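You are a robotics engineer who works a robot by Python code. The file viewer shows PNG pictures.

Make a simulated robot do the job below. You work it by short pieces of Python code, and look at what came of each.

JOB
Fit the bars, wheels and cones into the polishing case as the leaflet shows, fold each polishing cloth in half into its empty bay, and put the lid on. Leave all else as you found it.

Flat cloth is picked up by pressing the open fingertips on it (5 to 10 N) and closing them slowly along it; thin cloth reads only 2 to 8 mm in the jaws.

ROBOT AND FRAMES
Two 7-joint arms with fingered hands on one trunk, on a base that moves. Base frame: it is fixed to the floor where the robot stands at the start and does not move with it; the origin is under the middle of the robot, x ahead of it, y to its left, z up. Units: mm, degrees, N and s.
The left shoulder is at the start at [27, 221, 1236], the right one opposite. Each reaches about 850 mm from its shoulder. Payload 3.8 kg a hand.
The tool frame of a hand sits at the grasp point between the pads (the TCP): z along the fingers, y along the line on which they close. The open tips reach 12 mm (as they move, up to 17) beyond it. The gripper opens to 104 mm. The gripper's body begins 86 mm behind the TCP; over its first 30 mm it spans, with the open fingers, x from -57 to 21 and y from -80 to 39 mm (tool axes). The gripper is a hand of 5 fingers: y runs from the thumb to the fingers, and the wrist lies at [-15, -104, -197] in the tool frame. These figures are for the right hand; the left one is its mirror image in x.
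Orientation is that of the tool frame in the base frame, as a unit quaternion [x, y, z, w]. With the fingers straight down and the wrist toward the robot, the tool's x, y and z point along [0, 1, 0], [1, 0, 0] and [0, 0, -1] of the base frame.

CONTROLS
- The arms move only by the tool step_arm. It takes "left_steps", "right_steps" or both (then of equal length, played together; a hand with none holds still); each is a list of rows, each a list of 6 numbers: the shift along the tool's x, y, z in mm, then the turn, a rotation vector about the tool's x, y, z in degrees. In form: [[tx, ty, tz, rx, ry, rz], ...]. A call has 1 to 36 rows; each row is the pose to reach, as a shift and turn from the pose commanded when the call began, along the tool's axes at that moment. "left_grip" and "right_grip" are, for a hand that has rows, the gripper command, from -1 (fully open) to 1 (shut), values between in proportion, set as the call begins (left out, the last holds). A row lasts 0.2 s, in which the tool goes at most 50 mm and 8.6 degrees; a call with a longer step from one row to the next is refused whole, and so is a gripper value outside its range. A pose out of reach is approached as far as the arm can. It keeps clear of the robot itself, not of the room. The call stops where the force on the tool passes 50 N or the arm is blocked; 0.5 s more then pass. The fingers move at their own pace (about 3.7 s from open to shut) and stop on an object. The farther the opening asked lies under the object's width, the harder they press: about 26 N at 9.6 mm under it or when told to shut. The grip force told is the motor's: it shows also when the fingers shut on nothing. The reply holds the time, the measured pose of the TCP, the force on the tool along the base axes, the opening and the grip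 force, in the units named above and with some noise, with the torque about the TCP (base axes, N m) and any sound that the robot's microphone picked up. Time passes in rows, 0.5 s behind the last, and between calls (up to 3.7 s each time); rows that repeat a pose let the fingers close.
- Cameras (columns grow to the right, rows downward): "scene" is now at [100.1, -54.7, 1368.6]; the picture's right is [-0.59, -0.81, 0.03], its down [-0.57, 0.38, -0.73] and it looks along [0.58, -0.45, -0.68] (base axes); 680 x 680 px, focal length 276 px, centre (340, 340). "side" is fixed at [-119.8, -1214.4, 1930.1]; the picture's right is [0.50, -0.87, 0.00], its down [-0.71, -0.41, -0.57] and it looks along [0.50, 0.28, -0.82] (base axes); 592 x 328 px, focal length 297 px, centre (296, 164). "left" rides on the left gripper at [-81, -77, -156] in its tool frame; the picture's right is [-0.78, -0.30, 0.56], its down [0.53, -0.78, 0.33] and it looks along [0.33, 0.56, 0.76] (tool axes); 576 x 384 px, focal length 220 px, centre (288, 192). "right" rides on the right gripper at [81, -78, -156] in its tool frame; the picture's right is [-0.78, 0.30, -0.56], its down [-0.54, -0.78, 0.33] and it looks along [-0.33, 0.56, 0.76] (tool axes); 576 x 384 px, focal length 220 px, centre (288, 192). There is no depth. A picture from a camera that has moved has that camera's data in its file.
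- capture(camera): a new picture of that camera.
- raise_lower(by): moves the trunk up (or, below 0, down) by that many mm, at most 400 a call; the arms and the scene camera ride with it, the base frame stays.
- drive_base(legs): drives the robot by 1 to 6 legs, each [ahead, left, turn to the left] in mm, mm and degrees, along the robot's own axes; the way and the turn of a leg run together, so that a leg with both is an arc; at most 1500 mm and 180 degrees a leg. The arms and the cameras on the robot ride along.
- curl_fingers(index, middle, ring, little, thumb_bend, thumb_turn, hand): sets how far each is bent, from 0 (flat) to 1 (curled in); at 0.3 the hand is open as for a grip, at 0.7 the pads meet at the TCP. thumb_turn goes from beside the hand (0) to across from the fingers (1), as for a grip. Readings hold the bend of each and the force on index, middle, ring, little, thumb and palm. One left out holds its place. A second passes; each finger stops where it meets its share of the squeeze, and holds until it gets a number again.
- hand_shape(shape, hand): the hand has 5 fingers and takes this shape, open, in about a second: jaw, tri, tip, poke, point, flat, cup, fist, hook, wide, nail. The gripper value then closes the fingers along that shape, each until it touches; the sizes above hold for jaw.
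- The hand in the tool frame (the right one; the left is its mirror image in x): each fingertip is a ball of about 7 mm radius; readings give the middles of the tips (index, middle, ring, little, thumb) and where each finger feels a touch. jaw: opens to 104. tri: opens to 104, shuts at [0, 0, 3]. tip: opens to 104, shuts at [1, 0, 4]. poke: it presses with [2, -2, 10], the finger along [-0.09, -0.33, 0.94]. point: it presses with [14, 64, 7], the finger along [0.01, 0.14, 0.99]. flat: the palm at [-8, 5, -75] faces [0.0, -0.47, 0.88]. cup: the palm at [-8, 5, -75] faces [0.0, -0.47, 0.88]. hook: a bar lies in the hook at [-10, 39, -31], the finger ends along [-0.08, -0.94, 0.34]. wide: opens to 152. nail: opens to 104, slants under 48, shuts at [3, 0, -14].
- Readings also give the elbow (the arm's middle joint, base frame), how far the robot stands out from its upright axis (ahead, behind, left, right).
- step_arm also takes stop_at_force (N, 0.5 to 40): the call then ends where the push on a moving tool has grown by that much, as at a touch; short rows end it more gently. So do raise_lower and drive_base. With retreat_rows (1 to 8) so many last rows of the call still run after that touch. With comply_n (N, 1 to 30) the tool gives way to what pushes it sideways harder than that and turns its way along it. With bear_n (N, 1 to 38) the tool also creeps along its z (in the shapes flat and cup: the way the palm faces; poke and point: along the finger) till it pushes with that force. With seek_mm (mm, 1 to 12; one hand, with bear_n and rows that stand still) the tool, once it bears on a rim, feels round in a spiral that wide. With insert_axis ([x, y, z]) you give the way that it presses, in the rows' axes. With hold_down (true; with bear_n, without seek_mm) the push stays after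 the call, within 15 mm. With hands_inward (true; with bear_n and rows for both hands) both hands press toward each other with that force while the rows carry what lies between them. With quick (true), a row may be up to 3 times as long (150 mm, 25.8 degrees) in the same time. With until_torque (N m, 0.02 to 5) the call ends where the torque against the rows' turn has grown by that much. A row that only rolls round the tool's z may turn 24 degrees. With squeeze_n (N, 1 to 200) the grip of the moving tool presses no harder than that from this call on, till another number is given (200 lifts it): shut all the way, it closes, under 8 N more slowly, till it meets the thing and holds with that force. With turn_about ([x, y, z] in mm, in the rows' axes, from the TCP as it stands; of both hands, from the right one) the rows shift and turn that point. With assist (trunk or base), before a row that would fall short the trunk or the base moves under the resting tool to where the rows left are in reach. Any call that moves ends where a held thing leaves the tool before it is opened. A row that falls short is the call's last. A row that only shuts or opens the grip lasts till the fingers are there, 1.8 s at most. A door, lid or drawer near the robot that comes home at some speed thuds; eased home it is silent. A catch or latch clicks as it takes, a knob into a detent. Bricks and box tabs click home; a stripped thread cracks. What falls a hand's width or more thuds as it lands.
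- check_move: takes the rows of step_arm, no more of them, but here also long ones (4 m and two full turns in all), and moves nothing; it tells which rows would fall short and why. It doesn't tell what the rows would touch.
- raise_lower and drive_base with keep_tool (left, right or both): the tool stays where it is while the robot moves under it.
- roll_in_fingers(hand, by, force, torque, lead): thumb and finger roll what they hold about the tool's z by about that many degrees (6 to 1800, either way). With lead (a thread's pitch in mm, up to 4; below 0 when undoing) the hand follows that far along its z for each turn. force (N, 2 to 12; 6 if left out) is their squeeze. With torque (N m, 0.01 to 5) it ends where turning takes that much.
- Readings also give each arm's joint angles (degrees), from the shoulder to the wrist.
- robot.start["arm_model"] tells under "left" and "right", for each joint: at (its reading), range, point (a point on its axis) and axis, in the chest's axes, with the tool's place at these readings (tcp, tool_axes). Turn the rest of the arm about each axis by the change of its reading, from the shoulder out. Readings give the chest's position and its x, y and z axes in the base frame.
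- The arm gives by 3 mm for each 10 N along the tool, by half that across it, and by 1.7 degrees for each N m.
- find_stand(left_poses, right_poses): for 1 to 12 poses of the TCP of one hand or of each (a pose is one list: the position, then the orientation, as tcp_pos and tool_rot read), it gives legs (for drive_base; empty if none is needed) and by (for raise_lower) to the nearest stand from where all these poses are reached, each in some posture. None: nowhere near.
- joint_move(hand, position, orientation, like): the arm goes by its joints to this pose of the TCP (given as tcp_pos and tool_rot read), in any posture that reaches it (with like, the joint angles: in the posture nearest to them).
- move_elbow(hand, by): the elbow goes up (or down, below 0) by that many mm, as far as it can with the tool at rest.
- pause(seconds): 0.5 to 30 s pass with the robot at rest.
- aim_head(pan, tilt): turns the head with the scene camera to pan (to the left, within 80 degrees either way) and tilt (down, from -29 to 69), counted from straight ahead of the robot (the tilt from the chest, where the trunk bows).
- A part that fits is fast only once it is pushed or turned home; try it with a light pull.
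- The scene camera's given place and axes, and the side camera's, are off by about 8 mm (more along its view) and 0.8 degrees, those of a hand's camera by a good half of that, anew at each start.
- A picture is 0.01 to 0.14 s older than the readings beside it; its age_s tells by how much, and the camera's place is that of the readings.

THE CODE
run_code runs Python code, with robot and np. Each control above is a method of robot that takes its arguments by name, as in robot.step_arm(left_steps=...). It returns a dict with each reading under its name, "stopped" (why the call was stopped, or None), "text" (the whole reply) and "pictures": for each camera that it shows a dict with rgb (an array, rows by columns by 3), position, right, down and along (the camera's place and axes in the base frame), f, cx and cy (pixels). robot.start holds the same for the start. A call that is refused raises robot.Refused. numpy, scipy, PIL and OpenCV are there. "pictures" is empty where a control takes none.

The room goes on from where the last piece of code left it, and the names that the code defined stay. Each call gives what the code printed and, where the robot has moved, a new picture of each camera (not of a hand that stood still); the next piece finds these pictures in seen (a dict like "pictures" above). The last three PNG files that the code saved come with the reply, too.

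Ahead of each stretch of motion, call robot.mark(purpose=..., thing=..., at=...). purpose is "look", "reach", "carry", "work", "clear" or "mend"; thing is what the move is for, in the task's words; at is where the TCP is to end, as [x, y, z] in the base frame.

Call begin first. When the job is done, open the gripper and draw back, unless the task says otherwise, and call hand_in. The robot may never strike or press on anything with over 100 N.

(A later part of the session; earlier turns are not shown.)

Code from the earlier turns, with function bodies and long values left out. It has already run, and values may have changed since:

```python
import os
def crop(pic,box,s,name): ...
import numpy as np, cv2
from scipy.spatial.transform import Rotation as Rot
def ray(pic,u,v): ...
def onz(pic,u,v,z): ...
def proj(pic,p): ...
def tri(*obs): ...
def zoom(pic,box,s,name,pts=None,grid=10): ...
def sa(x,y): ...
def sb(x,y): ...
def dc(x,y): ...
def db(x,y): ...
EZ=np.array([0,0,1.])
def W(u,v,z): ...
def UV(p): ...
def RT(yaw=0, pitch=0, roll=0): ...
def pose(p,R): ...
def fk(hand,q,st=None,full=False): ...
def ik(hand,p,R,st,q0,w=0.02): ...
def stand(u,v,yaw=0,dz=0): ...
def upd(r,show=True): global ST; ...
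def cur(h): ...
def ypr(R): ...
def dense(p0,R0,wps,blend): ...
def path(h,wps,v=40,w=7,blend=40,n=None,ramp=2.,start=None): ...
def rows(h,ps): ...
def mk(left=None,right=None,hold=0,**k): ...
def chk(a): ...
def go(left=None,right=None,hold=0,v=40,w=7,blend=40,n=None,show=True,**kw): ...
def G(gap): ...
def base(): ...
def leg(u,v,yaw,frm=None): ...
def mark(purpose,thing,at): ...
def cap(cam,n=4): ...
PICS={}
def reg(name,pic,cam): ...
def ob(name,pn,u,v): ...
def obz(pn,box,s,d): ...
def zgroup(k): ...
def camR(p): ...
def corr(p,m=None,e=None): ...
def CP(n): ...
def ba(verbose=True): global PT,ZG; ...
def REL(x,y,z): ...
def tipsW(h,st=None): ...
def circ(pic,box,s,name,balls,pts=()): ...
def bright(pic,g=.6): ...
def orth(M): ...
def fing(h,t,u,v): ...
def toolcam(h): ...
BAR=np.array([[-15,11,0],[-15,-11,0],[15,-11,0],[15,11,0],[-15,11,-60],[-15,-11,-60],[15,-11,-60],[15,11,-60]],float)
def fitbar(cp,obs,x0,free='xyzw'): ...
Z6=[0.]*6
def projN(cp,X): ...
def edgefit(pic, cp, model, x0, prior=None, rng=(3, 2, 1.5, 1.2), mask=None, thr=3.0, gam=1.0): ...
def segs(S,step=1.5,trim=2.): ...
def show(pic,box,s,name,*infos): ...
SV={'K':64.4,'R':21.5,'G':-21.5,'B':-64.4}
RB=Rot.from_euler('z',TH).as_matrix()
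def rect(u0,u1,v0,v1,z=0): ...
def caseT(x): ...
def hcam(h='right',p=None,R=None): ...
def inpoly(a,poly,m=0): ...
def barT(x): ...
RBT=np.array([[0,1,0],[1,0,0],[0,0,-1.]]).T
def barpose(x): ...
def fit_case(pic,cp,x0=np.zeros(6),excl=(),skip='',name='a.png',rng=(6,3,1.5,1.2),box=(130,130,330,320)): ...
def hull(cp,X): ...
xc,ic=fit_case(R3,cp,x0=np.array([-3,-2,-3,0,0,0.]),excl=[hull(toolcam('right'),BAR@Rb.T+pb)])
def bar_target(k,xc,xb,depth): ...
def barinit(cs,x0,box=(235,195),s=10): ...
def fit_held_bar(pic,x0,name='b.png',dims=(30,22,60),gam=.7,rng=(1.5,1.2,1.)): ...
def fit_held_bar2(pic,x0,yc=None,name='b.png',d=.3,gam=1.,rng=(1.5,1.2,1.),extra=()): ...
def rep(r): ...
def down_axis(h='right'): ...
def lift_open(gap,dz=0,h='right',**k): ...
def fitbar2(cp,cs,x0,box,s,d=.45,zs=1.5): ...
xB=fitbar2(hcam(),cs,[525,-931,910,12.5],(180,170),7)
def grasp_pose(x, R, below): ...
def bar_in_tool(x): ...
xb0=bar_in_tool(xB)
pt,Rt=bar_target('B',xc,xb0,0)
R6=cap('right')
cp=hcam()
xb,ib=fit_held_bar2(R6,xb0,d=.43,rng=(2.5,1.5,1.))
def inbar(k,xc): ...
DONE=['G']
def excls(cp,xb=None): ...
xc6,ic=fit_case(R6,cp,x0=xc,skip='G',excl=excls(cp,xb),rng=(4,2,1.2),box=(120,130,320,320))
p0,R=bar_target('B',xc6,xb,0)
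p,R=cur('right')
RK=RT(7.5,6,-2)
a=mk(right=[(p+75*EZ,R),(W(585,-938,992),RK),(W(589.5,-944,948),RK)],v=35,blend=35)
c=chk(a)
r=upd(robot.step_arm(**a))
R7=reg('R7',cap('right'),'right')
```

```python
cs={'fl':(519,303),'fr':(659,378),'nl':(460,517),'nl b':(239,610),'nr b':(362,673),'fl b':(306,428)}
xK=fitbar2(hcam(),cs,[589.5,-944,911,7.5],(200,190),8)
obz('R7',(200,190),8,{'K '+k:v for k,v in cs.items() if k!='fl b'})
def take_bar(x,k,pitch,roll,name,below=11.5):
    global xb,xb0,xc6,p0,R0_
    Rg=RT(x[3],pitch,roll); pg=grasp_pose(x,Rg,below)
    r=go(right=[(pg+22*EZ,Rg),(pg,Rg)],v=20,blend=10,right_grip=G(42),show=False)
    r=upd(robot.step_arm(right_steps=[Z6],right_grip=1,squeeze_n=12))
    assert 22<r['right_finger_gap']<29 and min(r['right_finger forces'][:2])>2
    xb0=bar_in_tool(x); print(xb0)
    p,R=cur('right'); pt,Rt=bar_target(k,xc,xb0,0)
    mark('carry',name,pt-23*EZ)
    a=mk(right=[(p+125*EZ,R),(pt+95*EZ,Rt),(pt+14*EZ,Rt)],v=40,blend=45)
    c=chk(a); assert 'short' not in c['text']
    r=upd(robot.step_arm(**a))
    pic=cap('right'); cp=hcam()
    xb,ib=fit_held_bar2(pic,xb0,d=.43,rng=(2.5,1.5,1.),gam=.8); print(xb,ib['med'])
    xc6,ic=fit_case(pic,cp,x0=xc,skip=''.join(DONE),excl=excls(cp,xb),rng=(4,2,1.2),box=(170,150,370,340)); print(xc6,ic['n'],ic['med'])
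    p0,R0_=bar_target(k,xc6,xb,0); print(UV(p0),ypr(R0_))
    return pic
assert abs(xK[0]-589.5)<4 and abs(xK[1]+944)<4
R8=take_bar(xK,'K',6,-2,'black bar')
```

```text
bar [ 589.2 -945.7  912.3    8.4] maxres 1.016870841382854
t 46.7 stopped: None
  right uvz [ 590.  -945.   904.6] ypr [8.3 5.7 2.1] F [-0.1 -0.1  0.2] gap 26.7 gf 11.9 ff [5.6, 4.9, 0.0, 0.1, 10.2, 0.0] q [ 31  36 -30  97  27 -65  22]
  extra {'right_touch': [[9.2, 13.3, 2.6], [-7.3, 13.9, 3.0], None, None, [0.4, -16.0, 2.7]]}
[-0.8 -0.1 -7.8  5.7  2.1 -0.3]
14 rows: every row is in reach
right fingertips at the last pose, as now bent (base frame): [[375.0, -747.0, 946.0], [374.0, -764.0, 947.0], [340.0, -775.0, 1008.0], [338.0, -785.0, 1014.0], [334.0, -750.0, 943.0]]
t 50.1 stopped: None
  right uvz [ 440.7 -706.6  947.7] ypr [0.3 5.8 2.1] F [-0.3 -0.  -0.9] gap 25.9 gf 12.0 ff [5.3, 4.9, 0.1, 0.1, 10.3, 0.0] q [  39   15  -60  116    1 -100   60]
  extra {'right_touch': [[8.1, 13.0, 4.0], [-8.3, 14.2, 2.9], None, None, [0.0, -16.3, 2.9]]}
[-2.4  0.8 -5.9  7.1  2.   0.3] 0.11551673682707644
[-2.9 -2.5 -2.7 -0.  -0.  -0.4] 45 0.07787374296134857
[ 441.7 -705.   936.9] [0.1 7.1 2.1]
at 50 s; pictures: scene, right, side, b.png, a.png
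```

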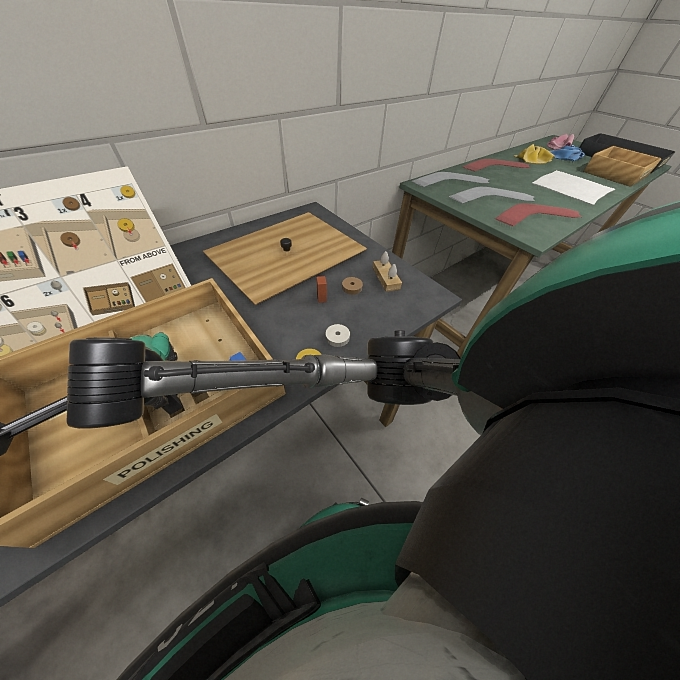

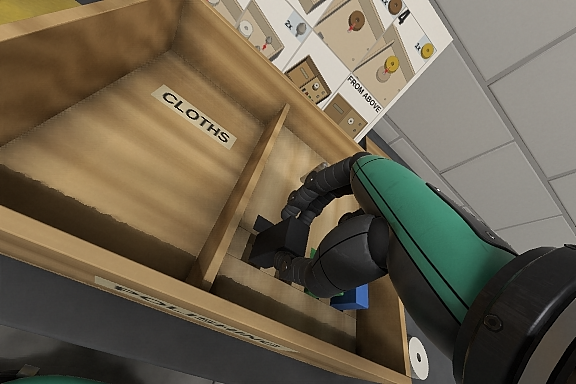

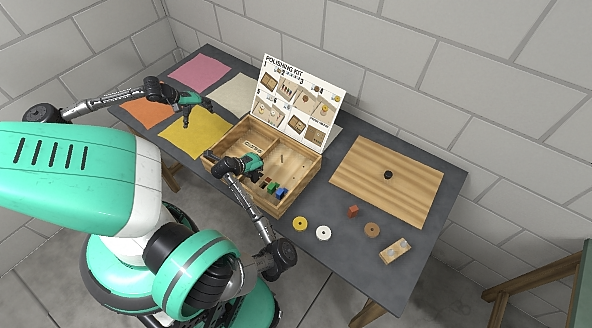

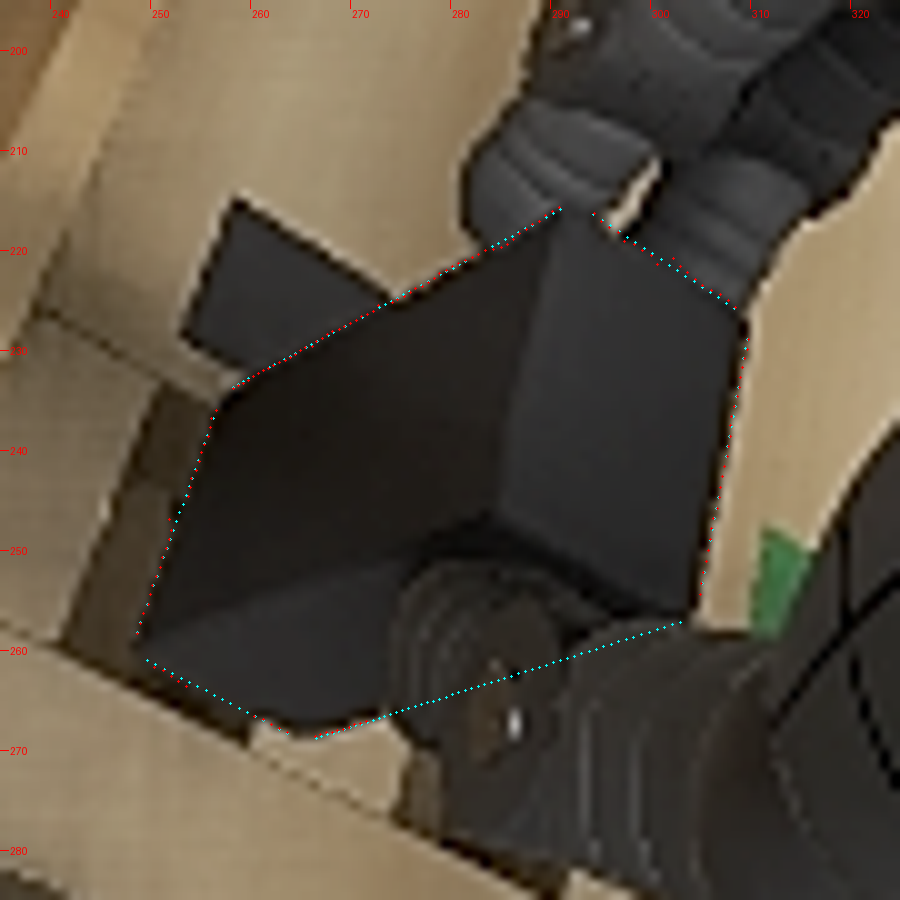

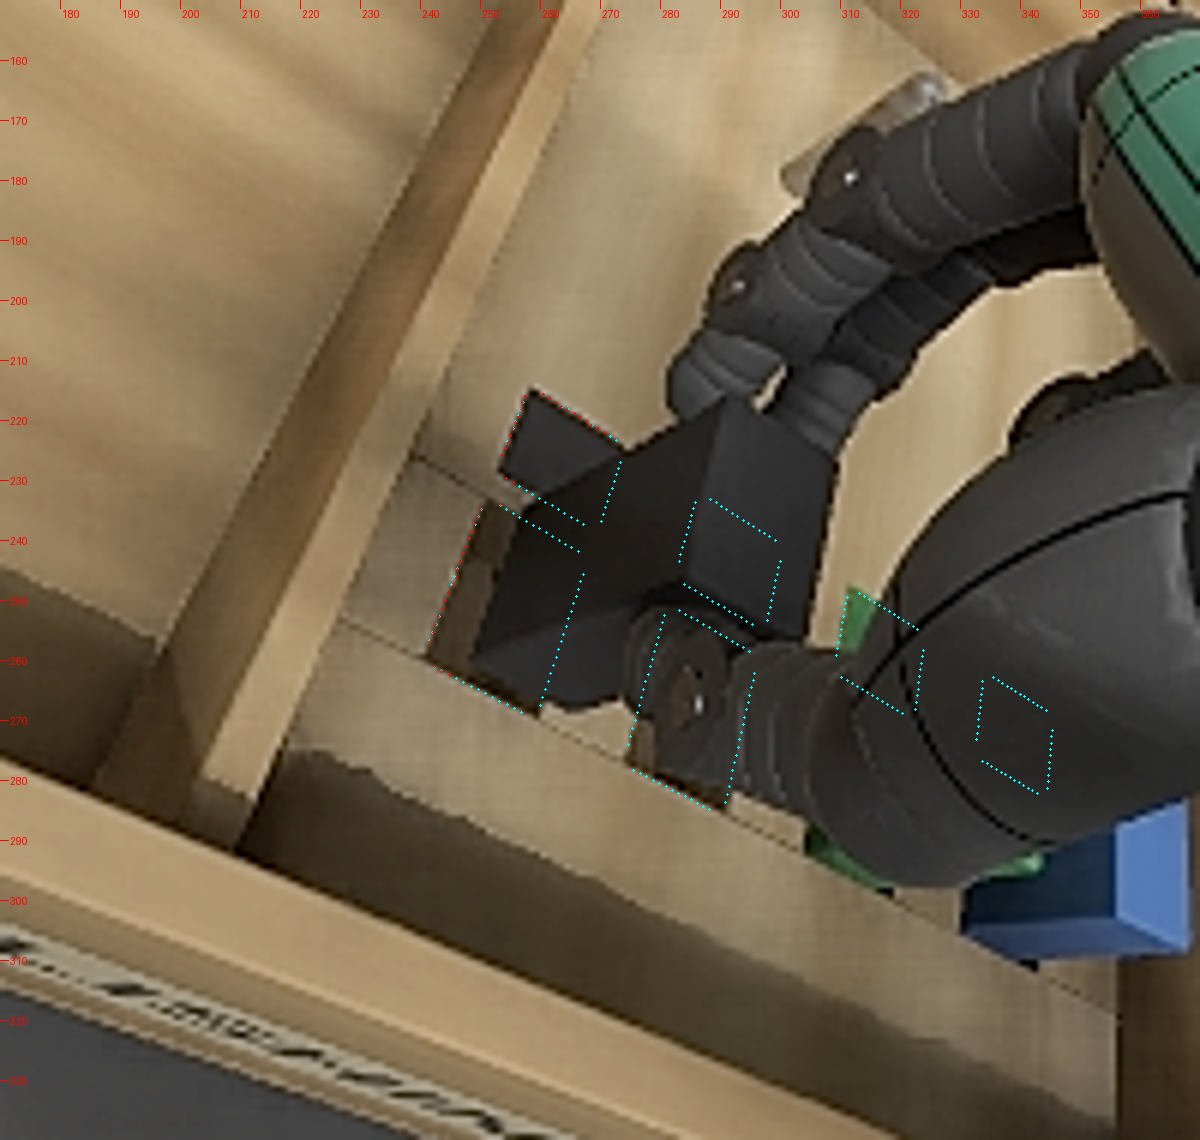

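```python
xb,ib=fit_held_bar2(R8,xb,d=.6,rng=(1.5,1.),gam=.8,name='x.png'); os.remove('x.png')
pb,Rb=barpose(xb); print(xb,pb+Rb[:,2]*(3.5-pb[2])/Rb[2,2])
p0,R0_=bar_target('K',xc6,xb,0); print(UV(p0),ypr(R0_))
r=go(right=[(p0+6*EZ,R0_),(p0-27*EZ,R0_)],v=5,blend=3,stop_at_force=6)
print('depth',p0[2]-cur('right')[0][2])
```

```text
[-1.1 -0.3 -8.2  6.9  1.8  0.2] [-0.8 -1.7  3.5]
[ 443.  -706.3  934.8] [-0.2  6.9  1.8]
t 52.9 stopped: stopped in row 11 (right hand): the force on the tool changed by as much as was asked; the commanded pose now lies on the row's line, as far along as the tool got
  right uvz [ 443.9 -706.8  912.8] ypr [-0.5  6.9  1.9] F [-0.2 -0.   0.7] gap 25.4 gf 11.9 ff [5.8, 4.8, 0.0, 0.0, 10.7, 0.0] q [ 36  16 -62 113  -3 -95  63]
  extra {'right_touch': [[8.6, 13.9, 3.6], [-9.3, 14.4, 2.2], None, None, [1.1, -16.4, 3.2]]}
depth 22.005629094010374
at 53 s; pictures: scene, right, side
```

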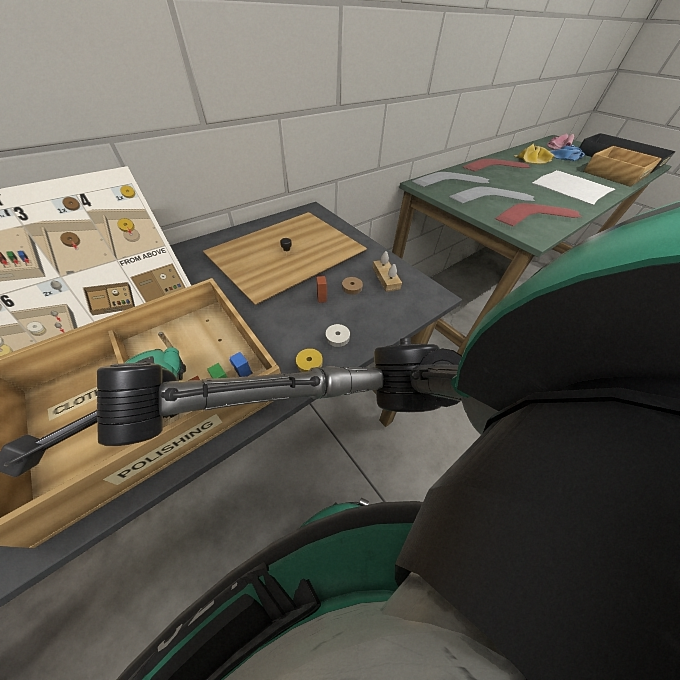

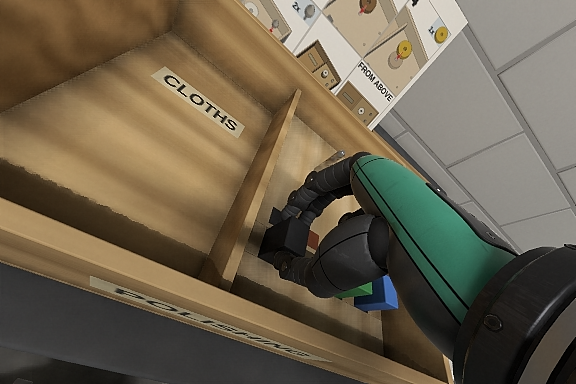

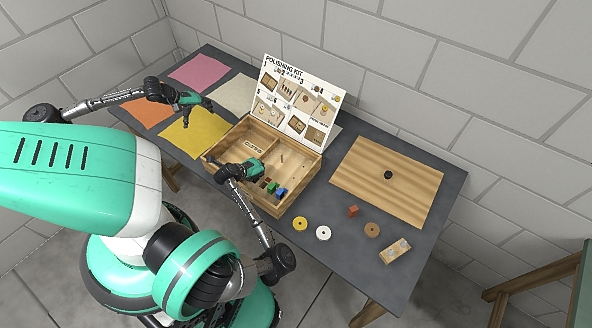

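```python
DONE.append('K')
mark('clear','black bar',W(443,-706,990))
r=upd(robot.step_arm(right_steps=[Z6]*2,right_grip=G(46)),False); print(r['right_finger_gap'])
mark('reach','red bar',W(555,-1102,903))
p,R=cur('right')
RK=RT(-29,6,-2)
a=mk(right=[(p+80*EZ,R),(W(545,-1080,995),RK),(W(555,-1102,948),RK)],v=42,blend=40)
c=chk(a); assert 'short' not in c['text']
r=upd(robot.step_arm(**a))
R9=reg('R9',cap('right'),'right')
zoom(bright(R9,.7),(200,190,320,310),8,'a.png')
```

```text
44.8
14 rows: every row is in reach
right fingertips at the last pose, as now bent (base frame): [[453.0, -1169.0, 948.0], [442.0, -1184.0, 949.0], [399.0, -1170.0, 1004.0], [391.0, -1178.0, 1011.0], [398.0, -1141.0, 943.0]]
t 58.0 stopped: None
  right uvz [  555.3 -1102.    948.2] ypr [-28.9   6.1   2.2] F [-0.1 -0.3  0.1] gap 45.1 gf 0.0 ff [0.0, 0.1, 0.1, 0.0, 0.1, 0.0] q [ 27  49 -22 104  19 -80  52]
at 58 s; pictures: scene, right, side, a.png
```

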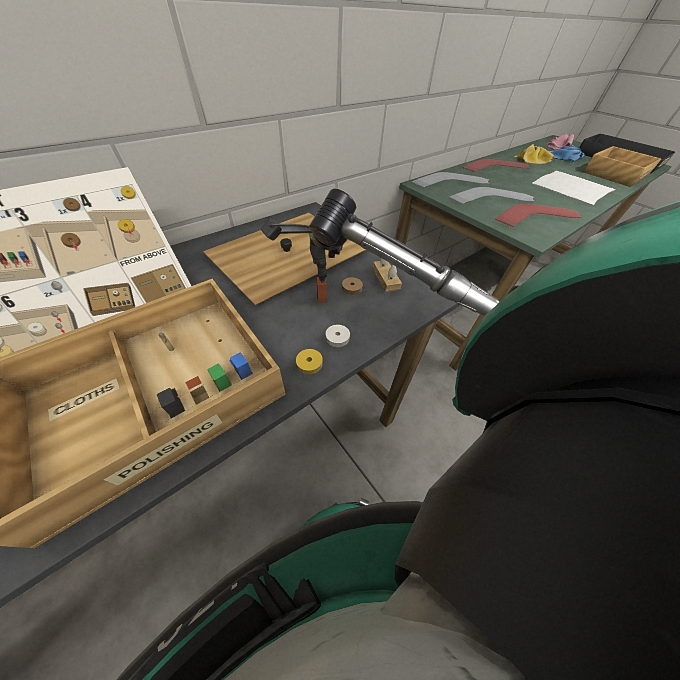

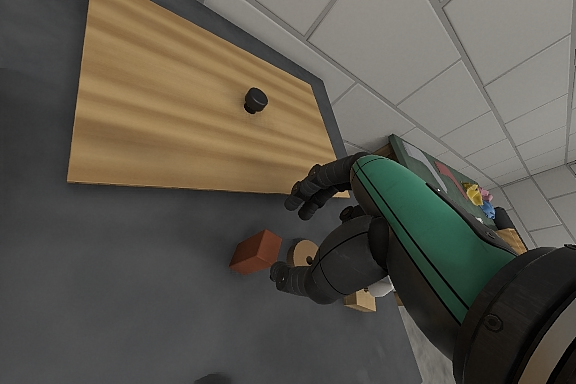

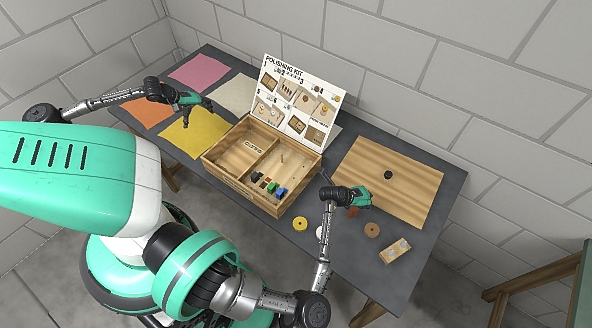

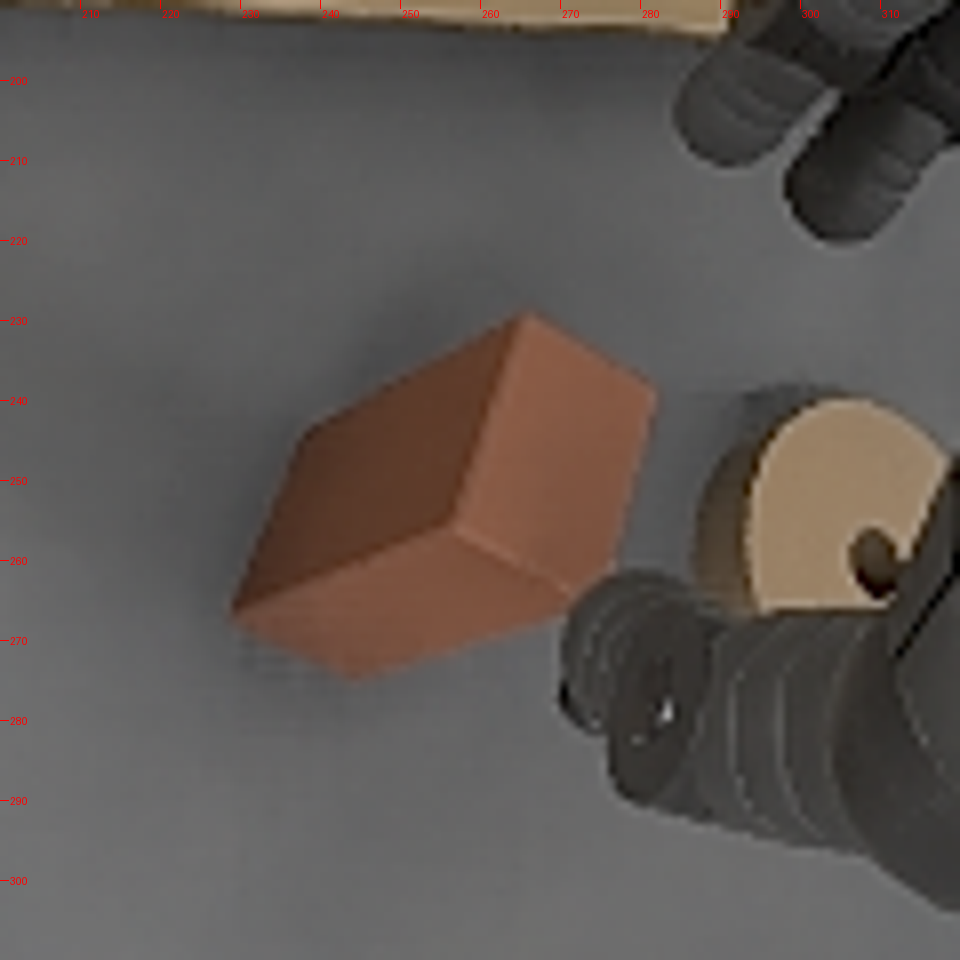

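```python
cs={'fl':(526,309),'fr':(661,391),'nl':(453,522),'nl b':(229,613),'nr b':(353,686),'fl b':(303,436)}
xR=fitbar2(hcam(),cs,[555,-1102,911,-29],(200,190),8)
obz('R9',(200,190),8,{'R '+k:v for k,v in cs.items() if k!='fl b'}); ob('brown','R9',200+874/8,190+563/8)
assert abs(xR[0]-555)<4 and abs(xR[1]+1102)<4
R10=take_bar(xR,'R',6,-2,'red bar')
pb,Rb=barpose(xb); print(xb,pb+Rb[:,2]*(3.5-pb[2])/Rb[2,2])
```

```text
bar [  553.5 -1102.1   913.6   -30.4] maxres 1.2984212775776314
t 61.2 stopped: None
  right uvz [  554.  -1102.3   906.2] ypr [-30.2   6.2   1.7] F [ 0.1 -0.2  0.2] gap 27.0 gf 11.6 ff [4.8, 5.7, 0.1, 0.0, 10.4, 0.1] q [ 23  47 -23 101  15 -76  56]
  extra {'right_touch': [[8.8, 15.3, 2.7], [-9.0, 13.8, 2.9], None, None, [-0.2, -16.2, 3.1]]}
[-0.3  0.3 -7.4  6.2  1.7  0.1]
16 rows: every row is in reach
right fingertips at the last pose, as now bent (base frame): [[374.0, -789.0, 947.0], [371.0, -807.0, 948.0], [337.0, -817.0, 1010.0], [334.0, -827.0, 1017.0], [332.0, -793.0, 944.0]]
t 65.0 stopped: None
  right uvz [ 443.2 -748.8  948.7] ypr [-0.1  6.   1.9] F [-0.4 -0.  -0.5] gap 26.5 gf 12.1 ff [4.5, 5.7, 0.0, 0.1, 10.2, 0.1] q [ 37  23 -57 121   4 -98  60]
  extra {'right_touch': [[9.0, 14.2, 3.1], [-8.7, 13.7, 3.2], None, None, [0.1, -16.1, 3.3]]}
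[-1.4  1.  -6.2  7.3  2.6  0.8] 0.10853028528050705
[-2.5 -2.8 -3.2 -0.3 -0.2 -0.3] 73 0.06845248211567814
[ 441.5 -749.   935.9] [0.7 7.5 3. ]
[-1.4  1.  -6.2  7.3  2.6  0.8] [-0.9 -0.3  3.5]
at 65 s; pictures: scene, right, side, b.png, a.png
```

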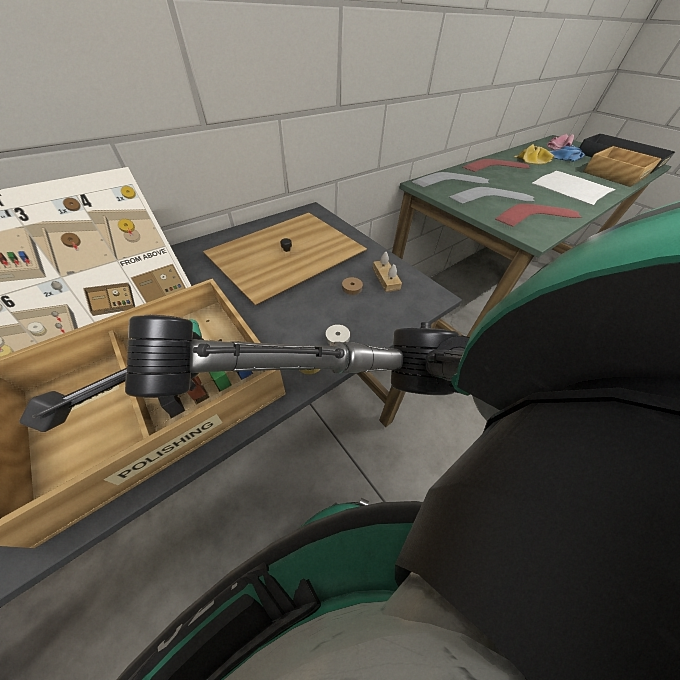

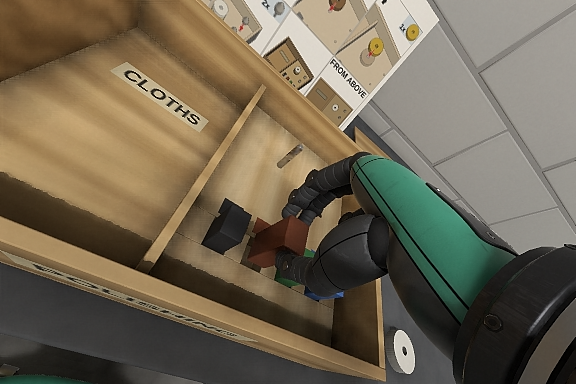

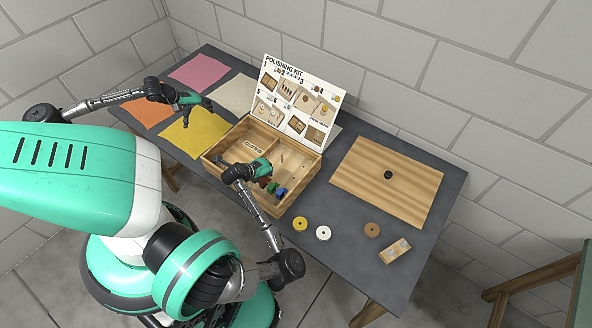

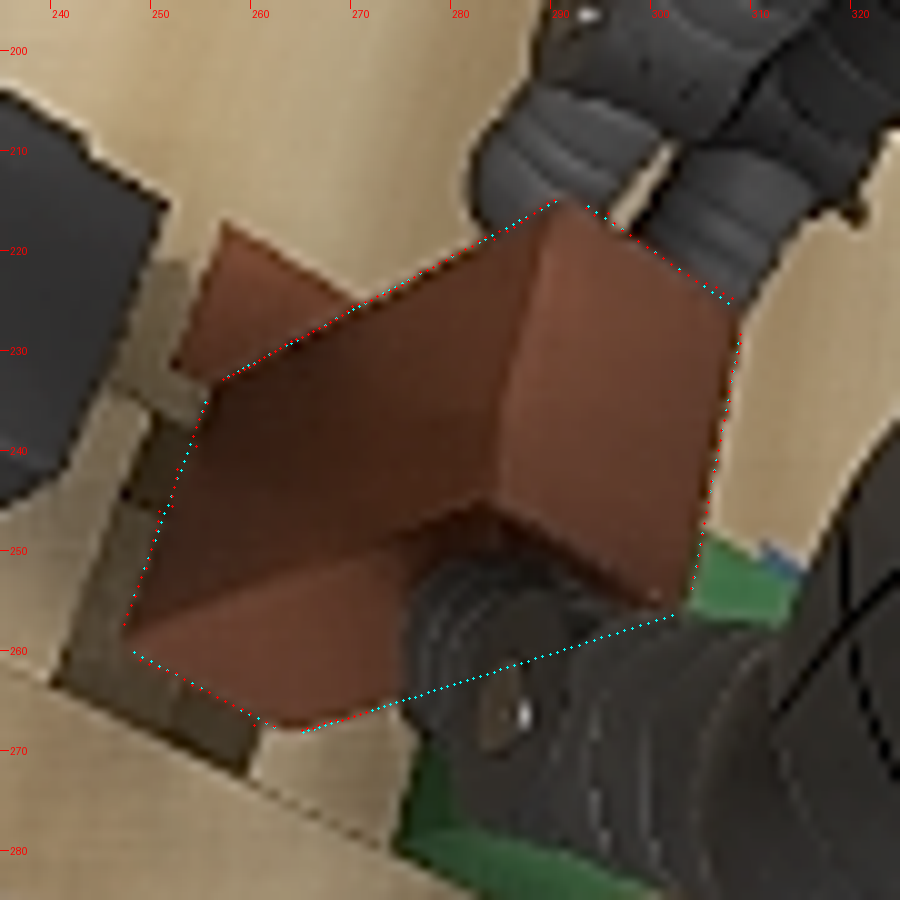

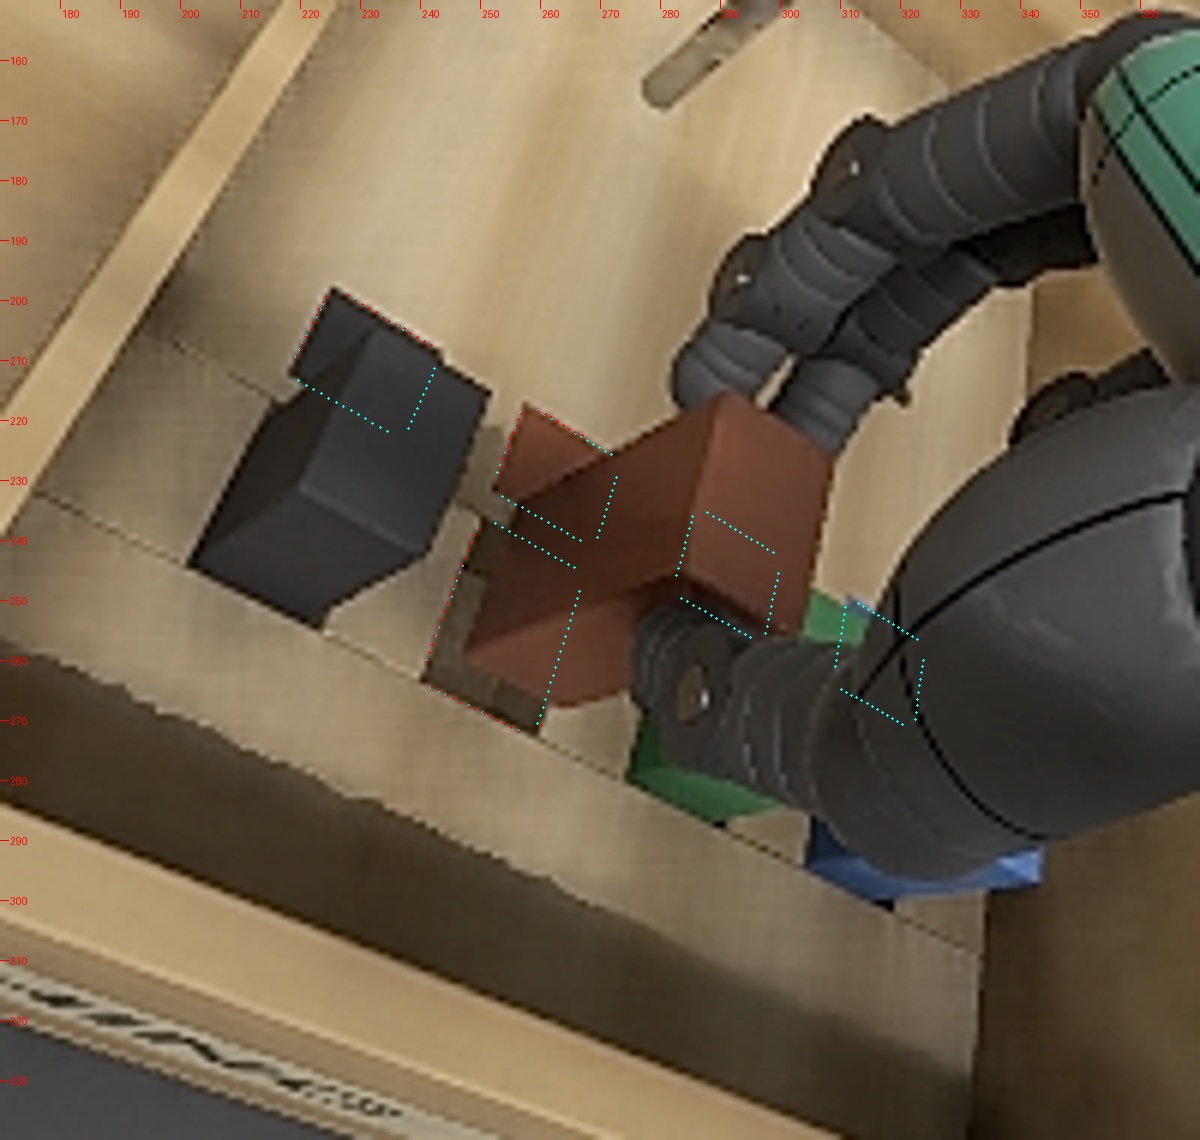

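```python
xb,ib=fit_held_bar2(R10,xb,d=.53,rng=(1.5,1.),gam=.8,name='x.png'); os.remove('x.png')
p0,R0_=bar_target('R',xc6,xb,0); print(UV(p0),ypr(R0_))
r=go(right=[(p0+6*EZ,R0_),(p0-27*EZ,R0_)],v=5,blend=3,stop_at_force=6)
print('depth',p0[2]-cur('right')[0][2])
# size of the wheels, spindle and holes from earlier pictures
def ringpts(c,r,n=60,R=np.eye(3)):
    t=np.linspace(0,2*np.pi,n,endpoint=False); f=lambda t:c+(np.c_[np.cos(t),np.sin(t),0*t]*r)@R.T
    return f(t),f(t+.02)
def fit_wheel(pic,cp,c0,r0=28,h0=6,zs=.3,mask=None,rng=(3,1.5,1.)):
    def model(x):
        a,b=ringpts(x[:3],x[3],90); c,d=ringpts(x[:3],x[4],24); return np.r_[a,c],np.r_[b,d]
    return edgefit(pic,cp,model,np.r_[c0,r0,h0],prior=lambda x:np.array([(x[2]-c0[2])/zs]),rng=rng,mask=mask)
for k,n in (('yellow','S1'),('white','S1'),('white','R1'),('brown','R1')):
    x,inf=fit_wheel(PICS[n],CP(n),PT[k],30,6); print(k,n,UV(x[:3]),x[3:],inf['med'])
zoom(R7,(10,50,200,240),6,'a.png')
```

```text
[ 442.2 -749.7  934.8] [0.7 7.4 3. ]
t 67.8 stopped: stopped in row 11 (right hand): the force on the tool changed by as much as was asked; the commanded pose now lies on the row's line, as far along as the tool got
  right uvz [ 442.3 -749.9  913.7] ypr [1.  7.4 3.1] F [-0.8 -0.4  1.9] gap 25.9 gf 12.1 ff [5.2, 5.8, 0.0, 0.1, 11.2, 0.0] q [ 35  25 -61 119   0 -93  62]
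  extra {'right_touch': [[9.1, 14.3, 2.8], [-8.7, 15.2, 3.3], None, None, [-0.1, -14.6, 2.6]]}
depth 21.129088011365525
yellow S1 [ 405.1 -958.9  864.9] [28.1  5.5] 0.0021751329375651373
white S1 [  426.9 -1051.7   865.1] [28.   5.5] 0.06249213902381094
white R1 [  425.9 -1052.2   865.1] [28.2  6.1] 0.12231488518521946
brown R1 [  546.4 -1193.9   864.9] [28.3  5.9] 0.11504096620986552
at 68 s; pictures: scene, right, side, a.png
```

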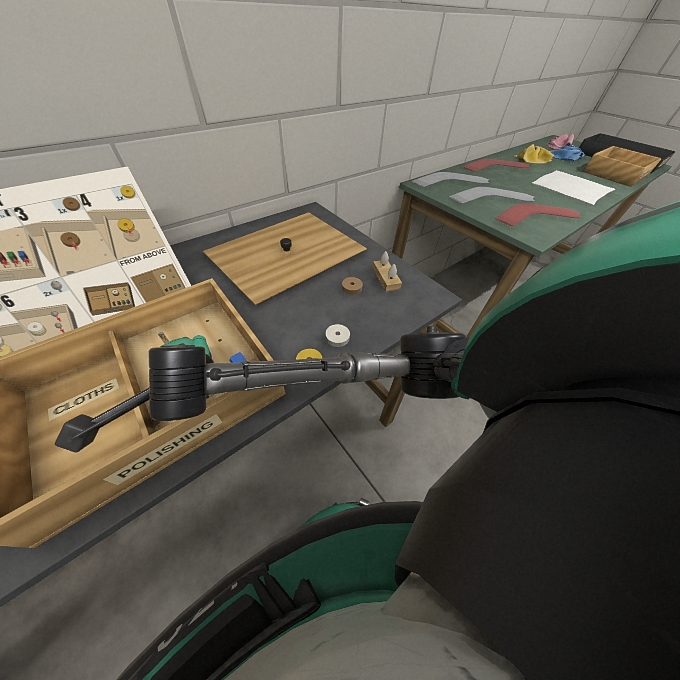

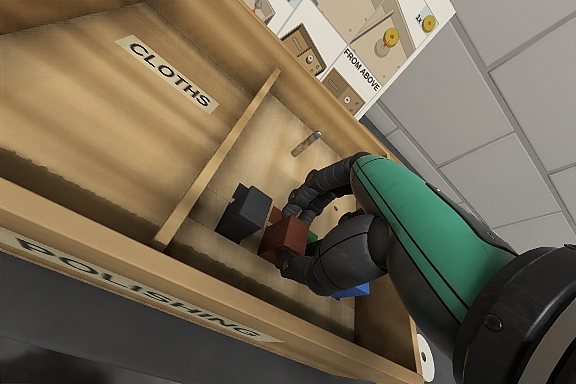

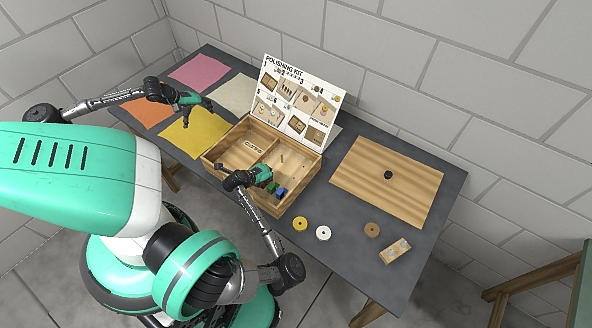

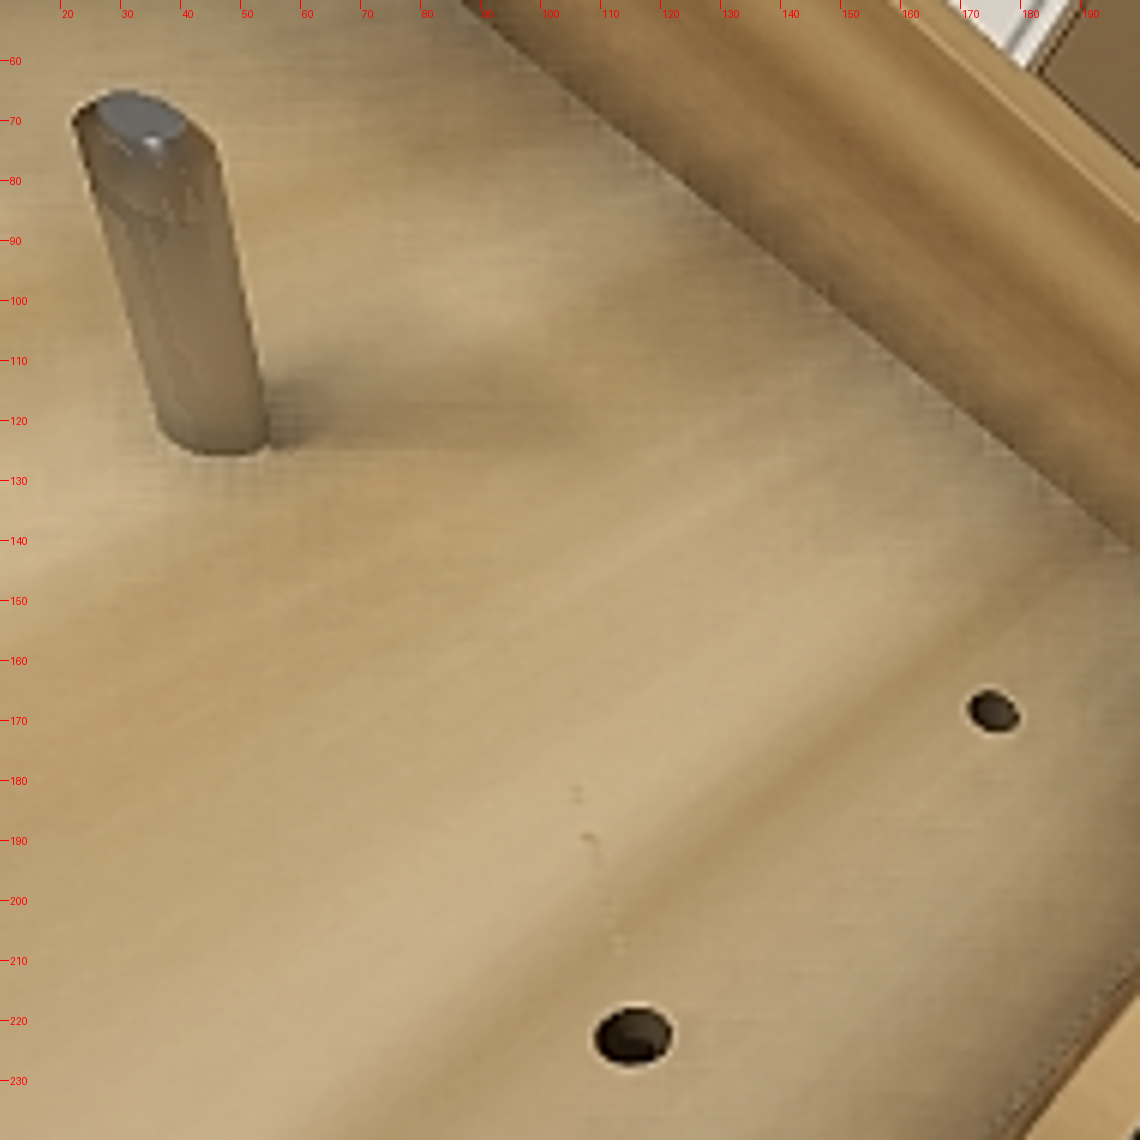

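```python
DONE.append('R')
mark('clear','red bar',W(443,-750,990))
r=upd(robot.step_arm(right_steps=[Z6]*2,right_grip=G(42)),False); print(r['right_finger_gap'])
mark('reach','brown wheel',W(544,-1196,863))
p,R=cur('right')
RW=RT(-10,0.8,0)
a=mk(right=[(p+80*EZ,R),(W(520,-1120,990),RW),(W(544,-1196,935),RW),(W(544,-1196,905),RW)],v=42,blend=40)
c=chk(a); assert 'short' not in c['text']
r=upd(robot.step_arm(**a,right_grip=G(74)))
print(r['right_fingertips'])
R11=reg('R11',cap('right'),'right')
x,inf=fit_wheel(R11,hcam(),W(544,-1196,865),28.2,6,zs=3,mask=lambda a:~inpoly(a,[(262,280),(275,270),(303,275),(308,255),(330,220),(400,220),(400,330),(262,310)],2),rng=(5,3,1.5,1))
print(UV(x[:3]),x[3:],inf['med'])
show(R11,(200,170,340,320),7,'a.png',inf)
```

```text
41.6
16 rows: every row is in reach
right fingertips at the last pose, as now bent (base frame): [[429.0, -1251.0, 901.0], [424.0, -1268.0, 901.0], [384.0, -1273.0, 961.0], [380.0, -1284.0, 967.0], [372.0, -1243.0, 901.0]]
t 73.1 stopped: None
  right uvz [  542.6 -1196.2   905. ] ypr [-10.1   0.9  -0.2] F [-0.3 -0.3  0.4] gap 73.2 gf 0.0 ff [0.0, 0.1, 0.0, 0.1, 0.1, 0.0] q [ 19  61 -15  89  50 -56  21]
[[8.8, 44.2, 4.3], [-8.7, 42.7, 5.0], [-25.2, -6.9, -55.5], [-36.3, -8.5, -61.2], [0.2, -44.9, 2.6]]
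[  543.7 -1198.3   865. ] [28.5  6.1] 0.11792460716590536
at 73 s; pictures: scene, right, side, a.png
```

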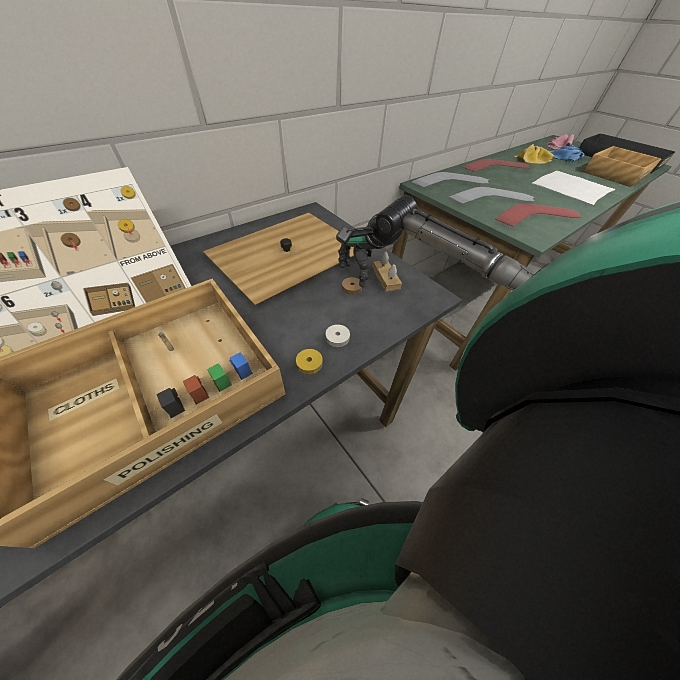

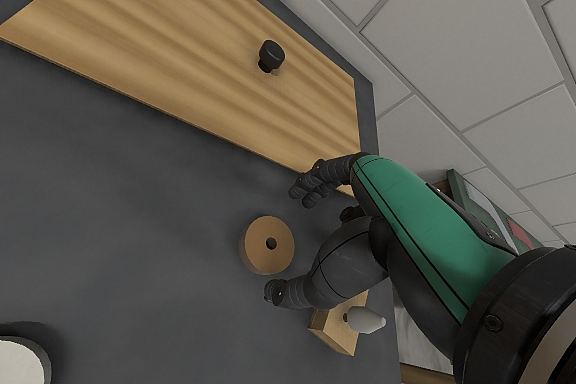

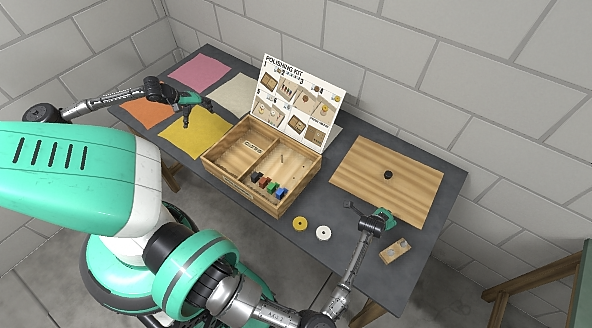

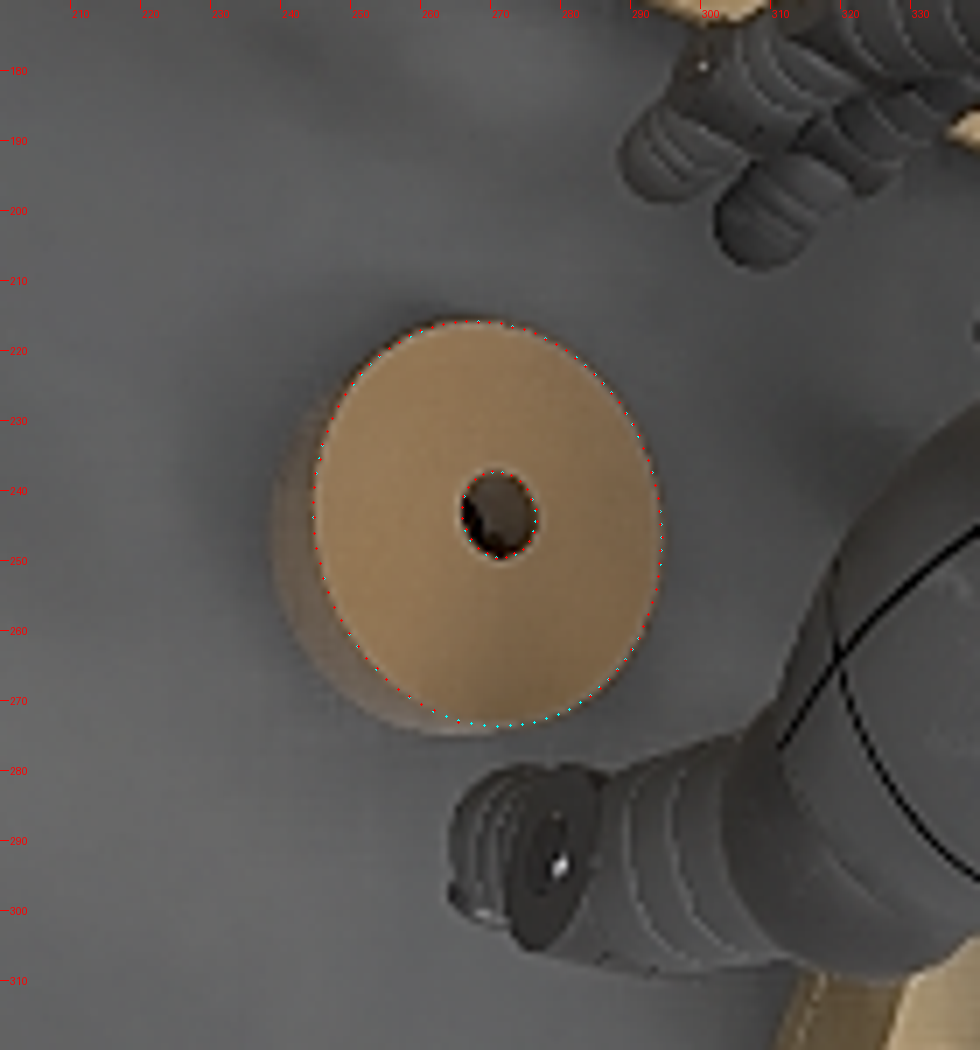

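```python
def wheel_xy(x,rtrue=28.2):
    c=hcam()['position']; return c+(x[:3]-c)*rtrue/x[3]
cw=wheel_xy(x); print(UV(cw))
RW=RT(-10,1.0,0)
pg=cw.copy(); pg[2]=862
r=go(right=[(pg+25*EZ,RW),(pg,RW)],v=6,blend=6,stop_at_force=2,right_grip=G(68))
```

```text
[  543.1 -1197.3   866.8]
t 75.9 stopped: stopped in row 10 (right hand): the force on the tool changed by as much as was asked; the commanded pose now lies on the row's line, as far along as the tool got
  right uvz [  543.4 -1197.6   864.7] ypr [-10.2   0.8  -0.1] F [ 0.1 -0.6  1.2] gap 67.2 gf 0.0 ff [0.0, 0.0, 0.0, 0.0, 0.9, 0.0] q [ 18  58 -17  85  48 -52  19]
  extra {'right_touch': [None, None, None, None, [4.4, -47.0, 11.1]]}
at 76 s; pictures: scene, right, side
```

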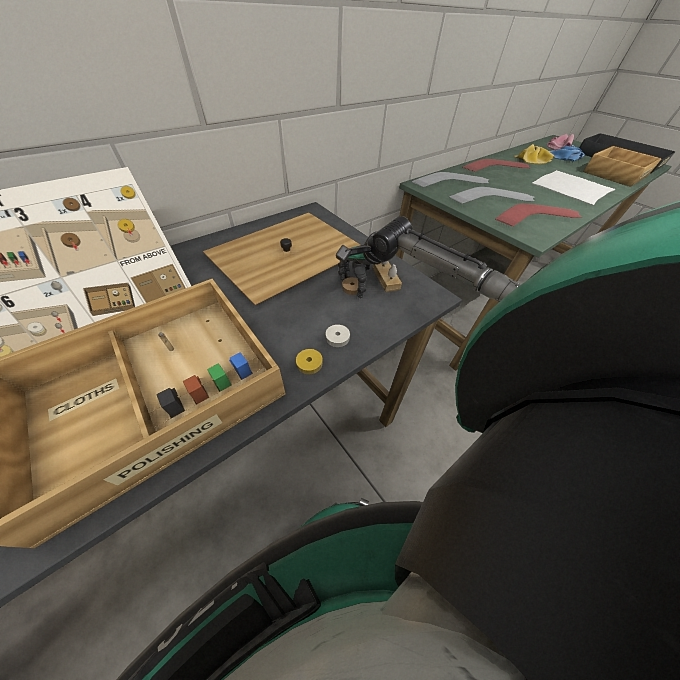

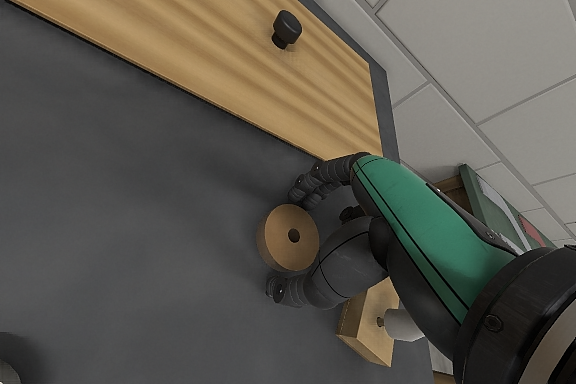

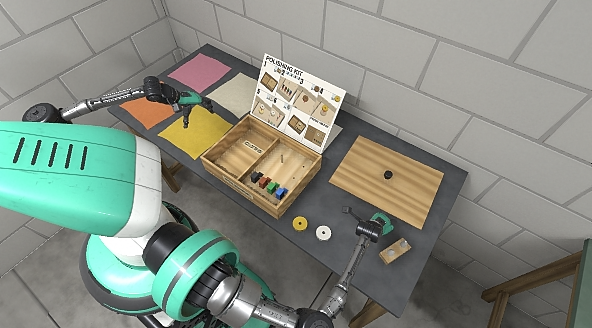

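```python
r=upd(robot.step_arm(right_steps=[[0,0,-1.3,0,0,0]],right_grip=1,squeeze_n=12))
assert 48<r['right_finger_gap']<58
SP=np.array([134.8,29.7,0])
pc,Rc=caseT(xc); sp=pc+Rc@SP; print(UV(sp))
mark('carry','brown wheel',sp+12*EZ)
p,R=cur('right'); RS=RT(0,0.8,0)
a=mk(right=[(p+135*EZ,R),(sp+120*EZ,RS),(sp+78*EZ,RS)],v=42,blend=45)
c=chk(a); assert 'short' not in c['text']
r=upd(robot.step_arm(**a))
R12=reg('R12',cap('right'),'right')
zoom(bright(R12,.8),(200,170,340,320),7,'a.png',pts=[sp,sp+48*EZ])
```

```text
t 76.5 stopped: None
  right uvz [  543.5 -1197.5   865.4] ypr [-10.2   0.9  -0.1] F [-0.1 -0.3  0.2] gap 55.9 gf 0.0 ff [0.0, 0.1, 0.0, 0.1, 0.1, 0.1] q [ 18  58 -17  85  48 -52  20]
[ 576.2 -742.   882.6]
17 rows: every row is in reach
right fingertips at the last pose, as now bent (base frame): [[517.0, -798.0, 956.0], [515.0, -816.0, 956.0], [473.0, -827.0, 1016.0], [471.0, -838.0, 1021.0], [449.0, -800.0, 956.0]]
t 80.4 stopped: None
  right uvz [ 574.1 -741.9  959. ] ypr [0.4 0.8 0.3] F [-0.3 -0.3  0.2] gap 47.5 gf 12.3 ff [6.6, 5.3, 0.0, 0.0, 11.5, 0.0] q [ 51  14 -51  90  16 -86  49]
  extra {'right_touch': [[7.9, 25.7, 3.2], [-7.0, 26.1, 2.4], None, None, [1.6, -27.3, 3.2]]}
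at 80 s; pictures: scene, right, side, a.png
```

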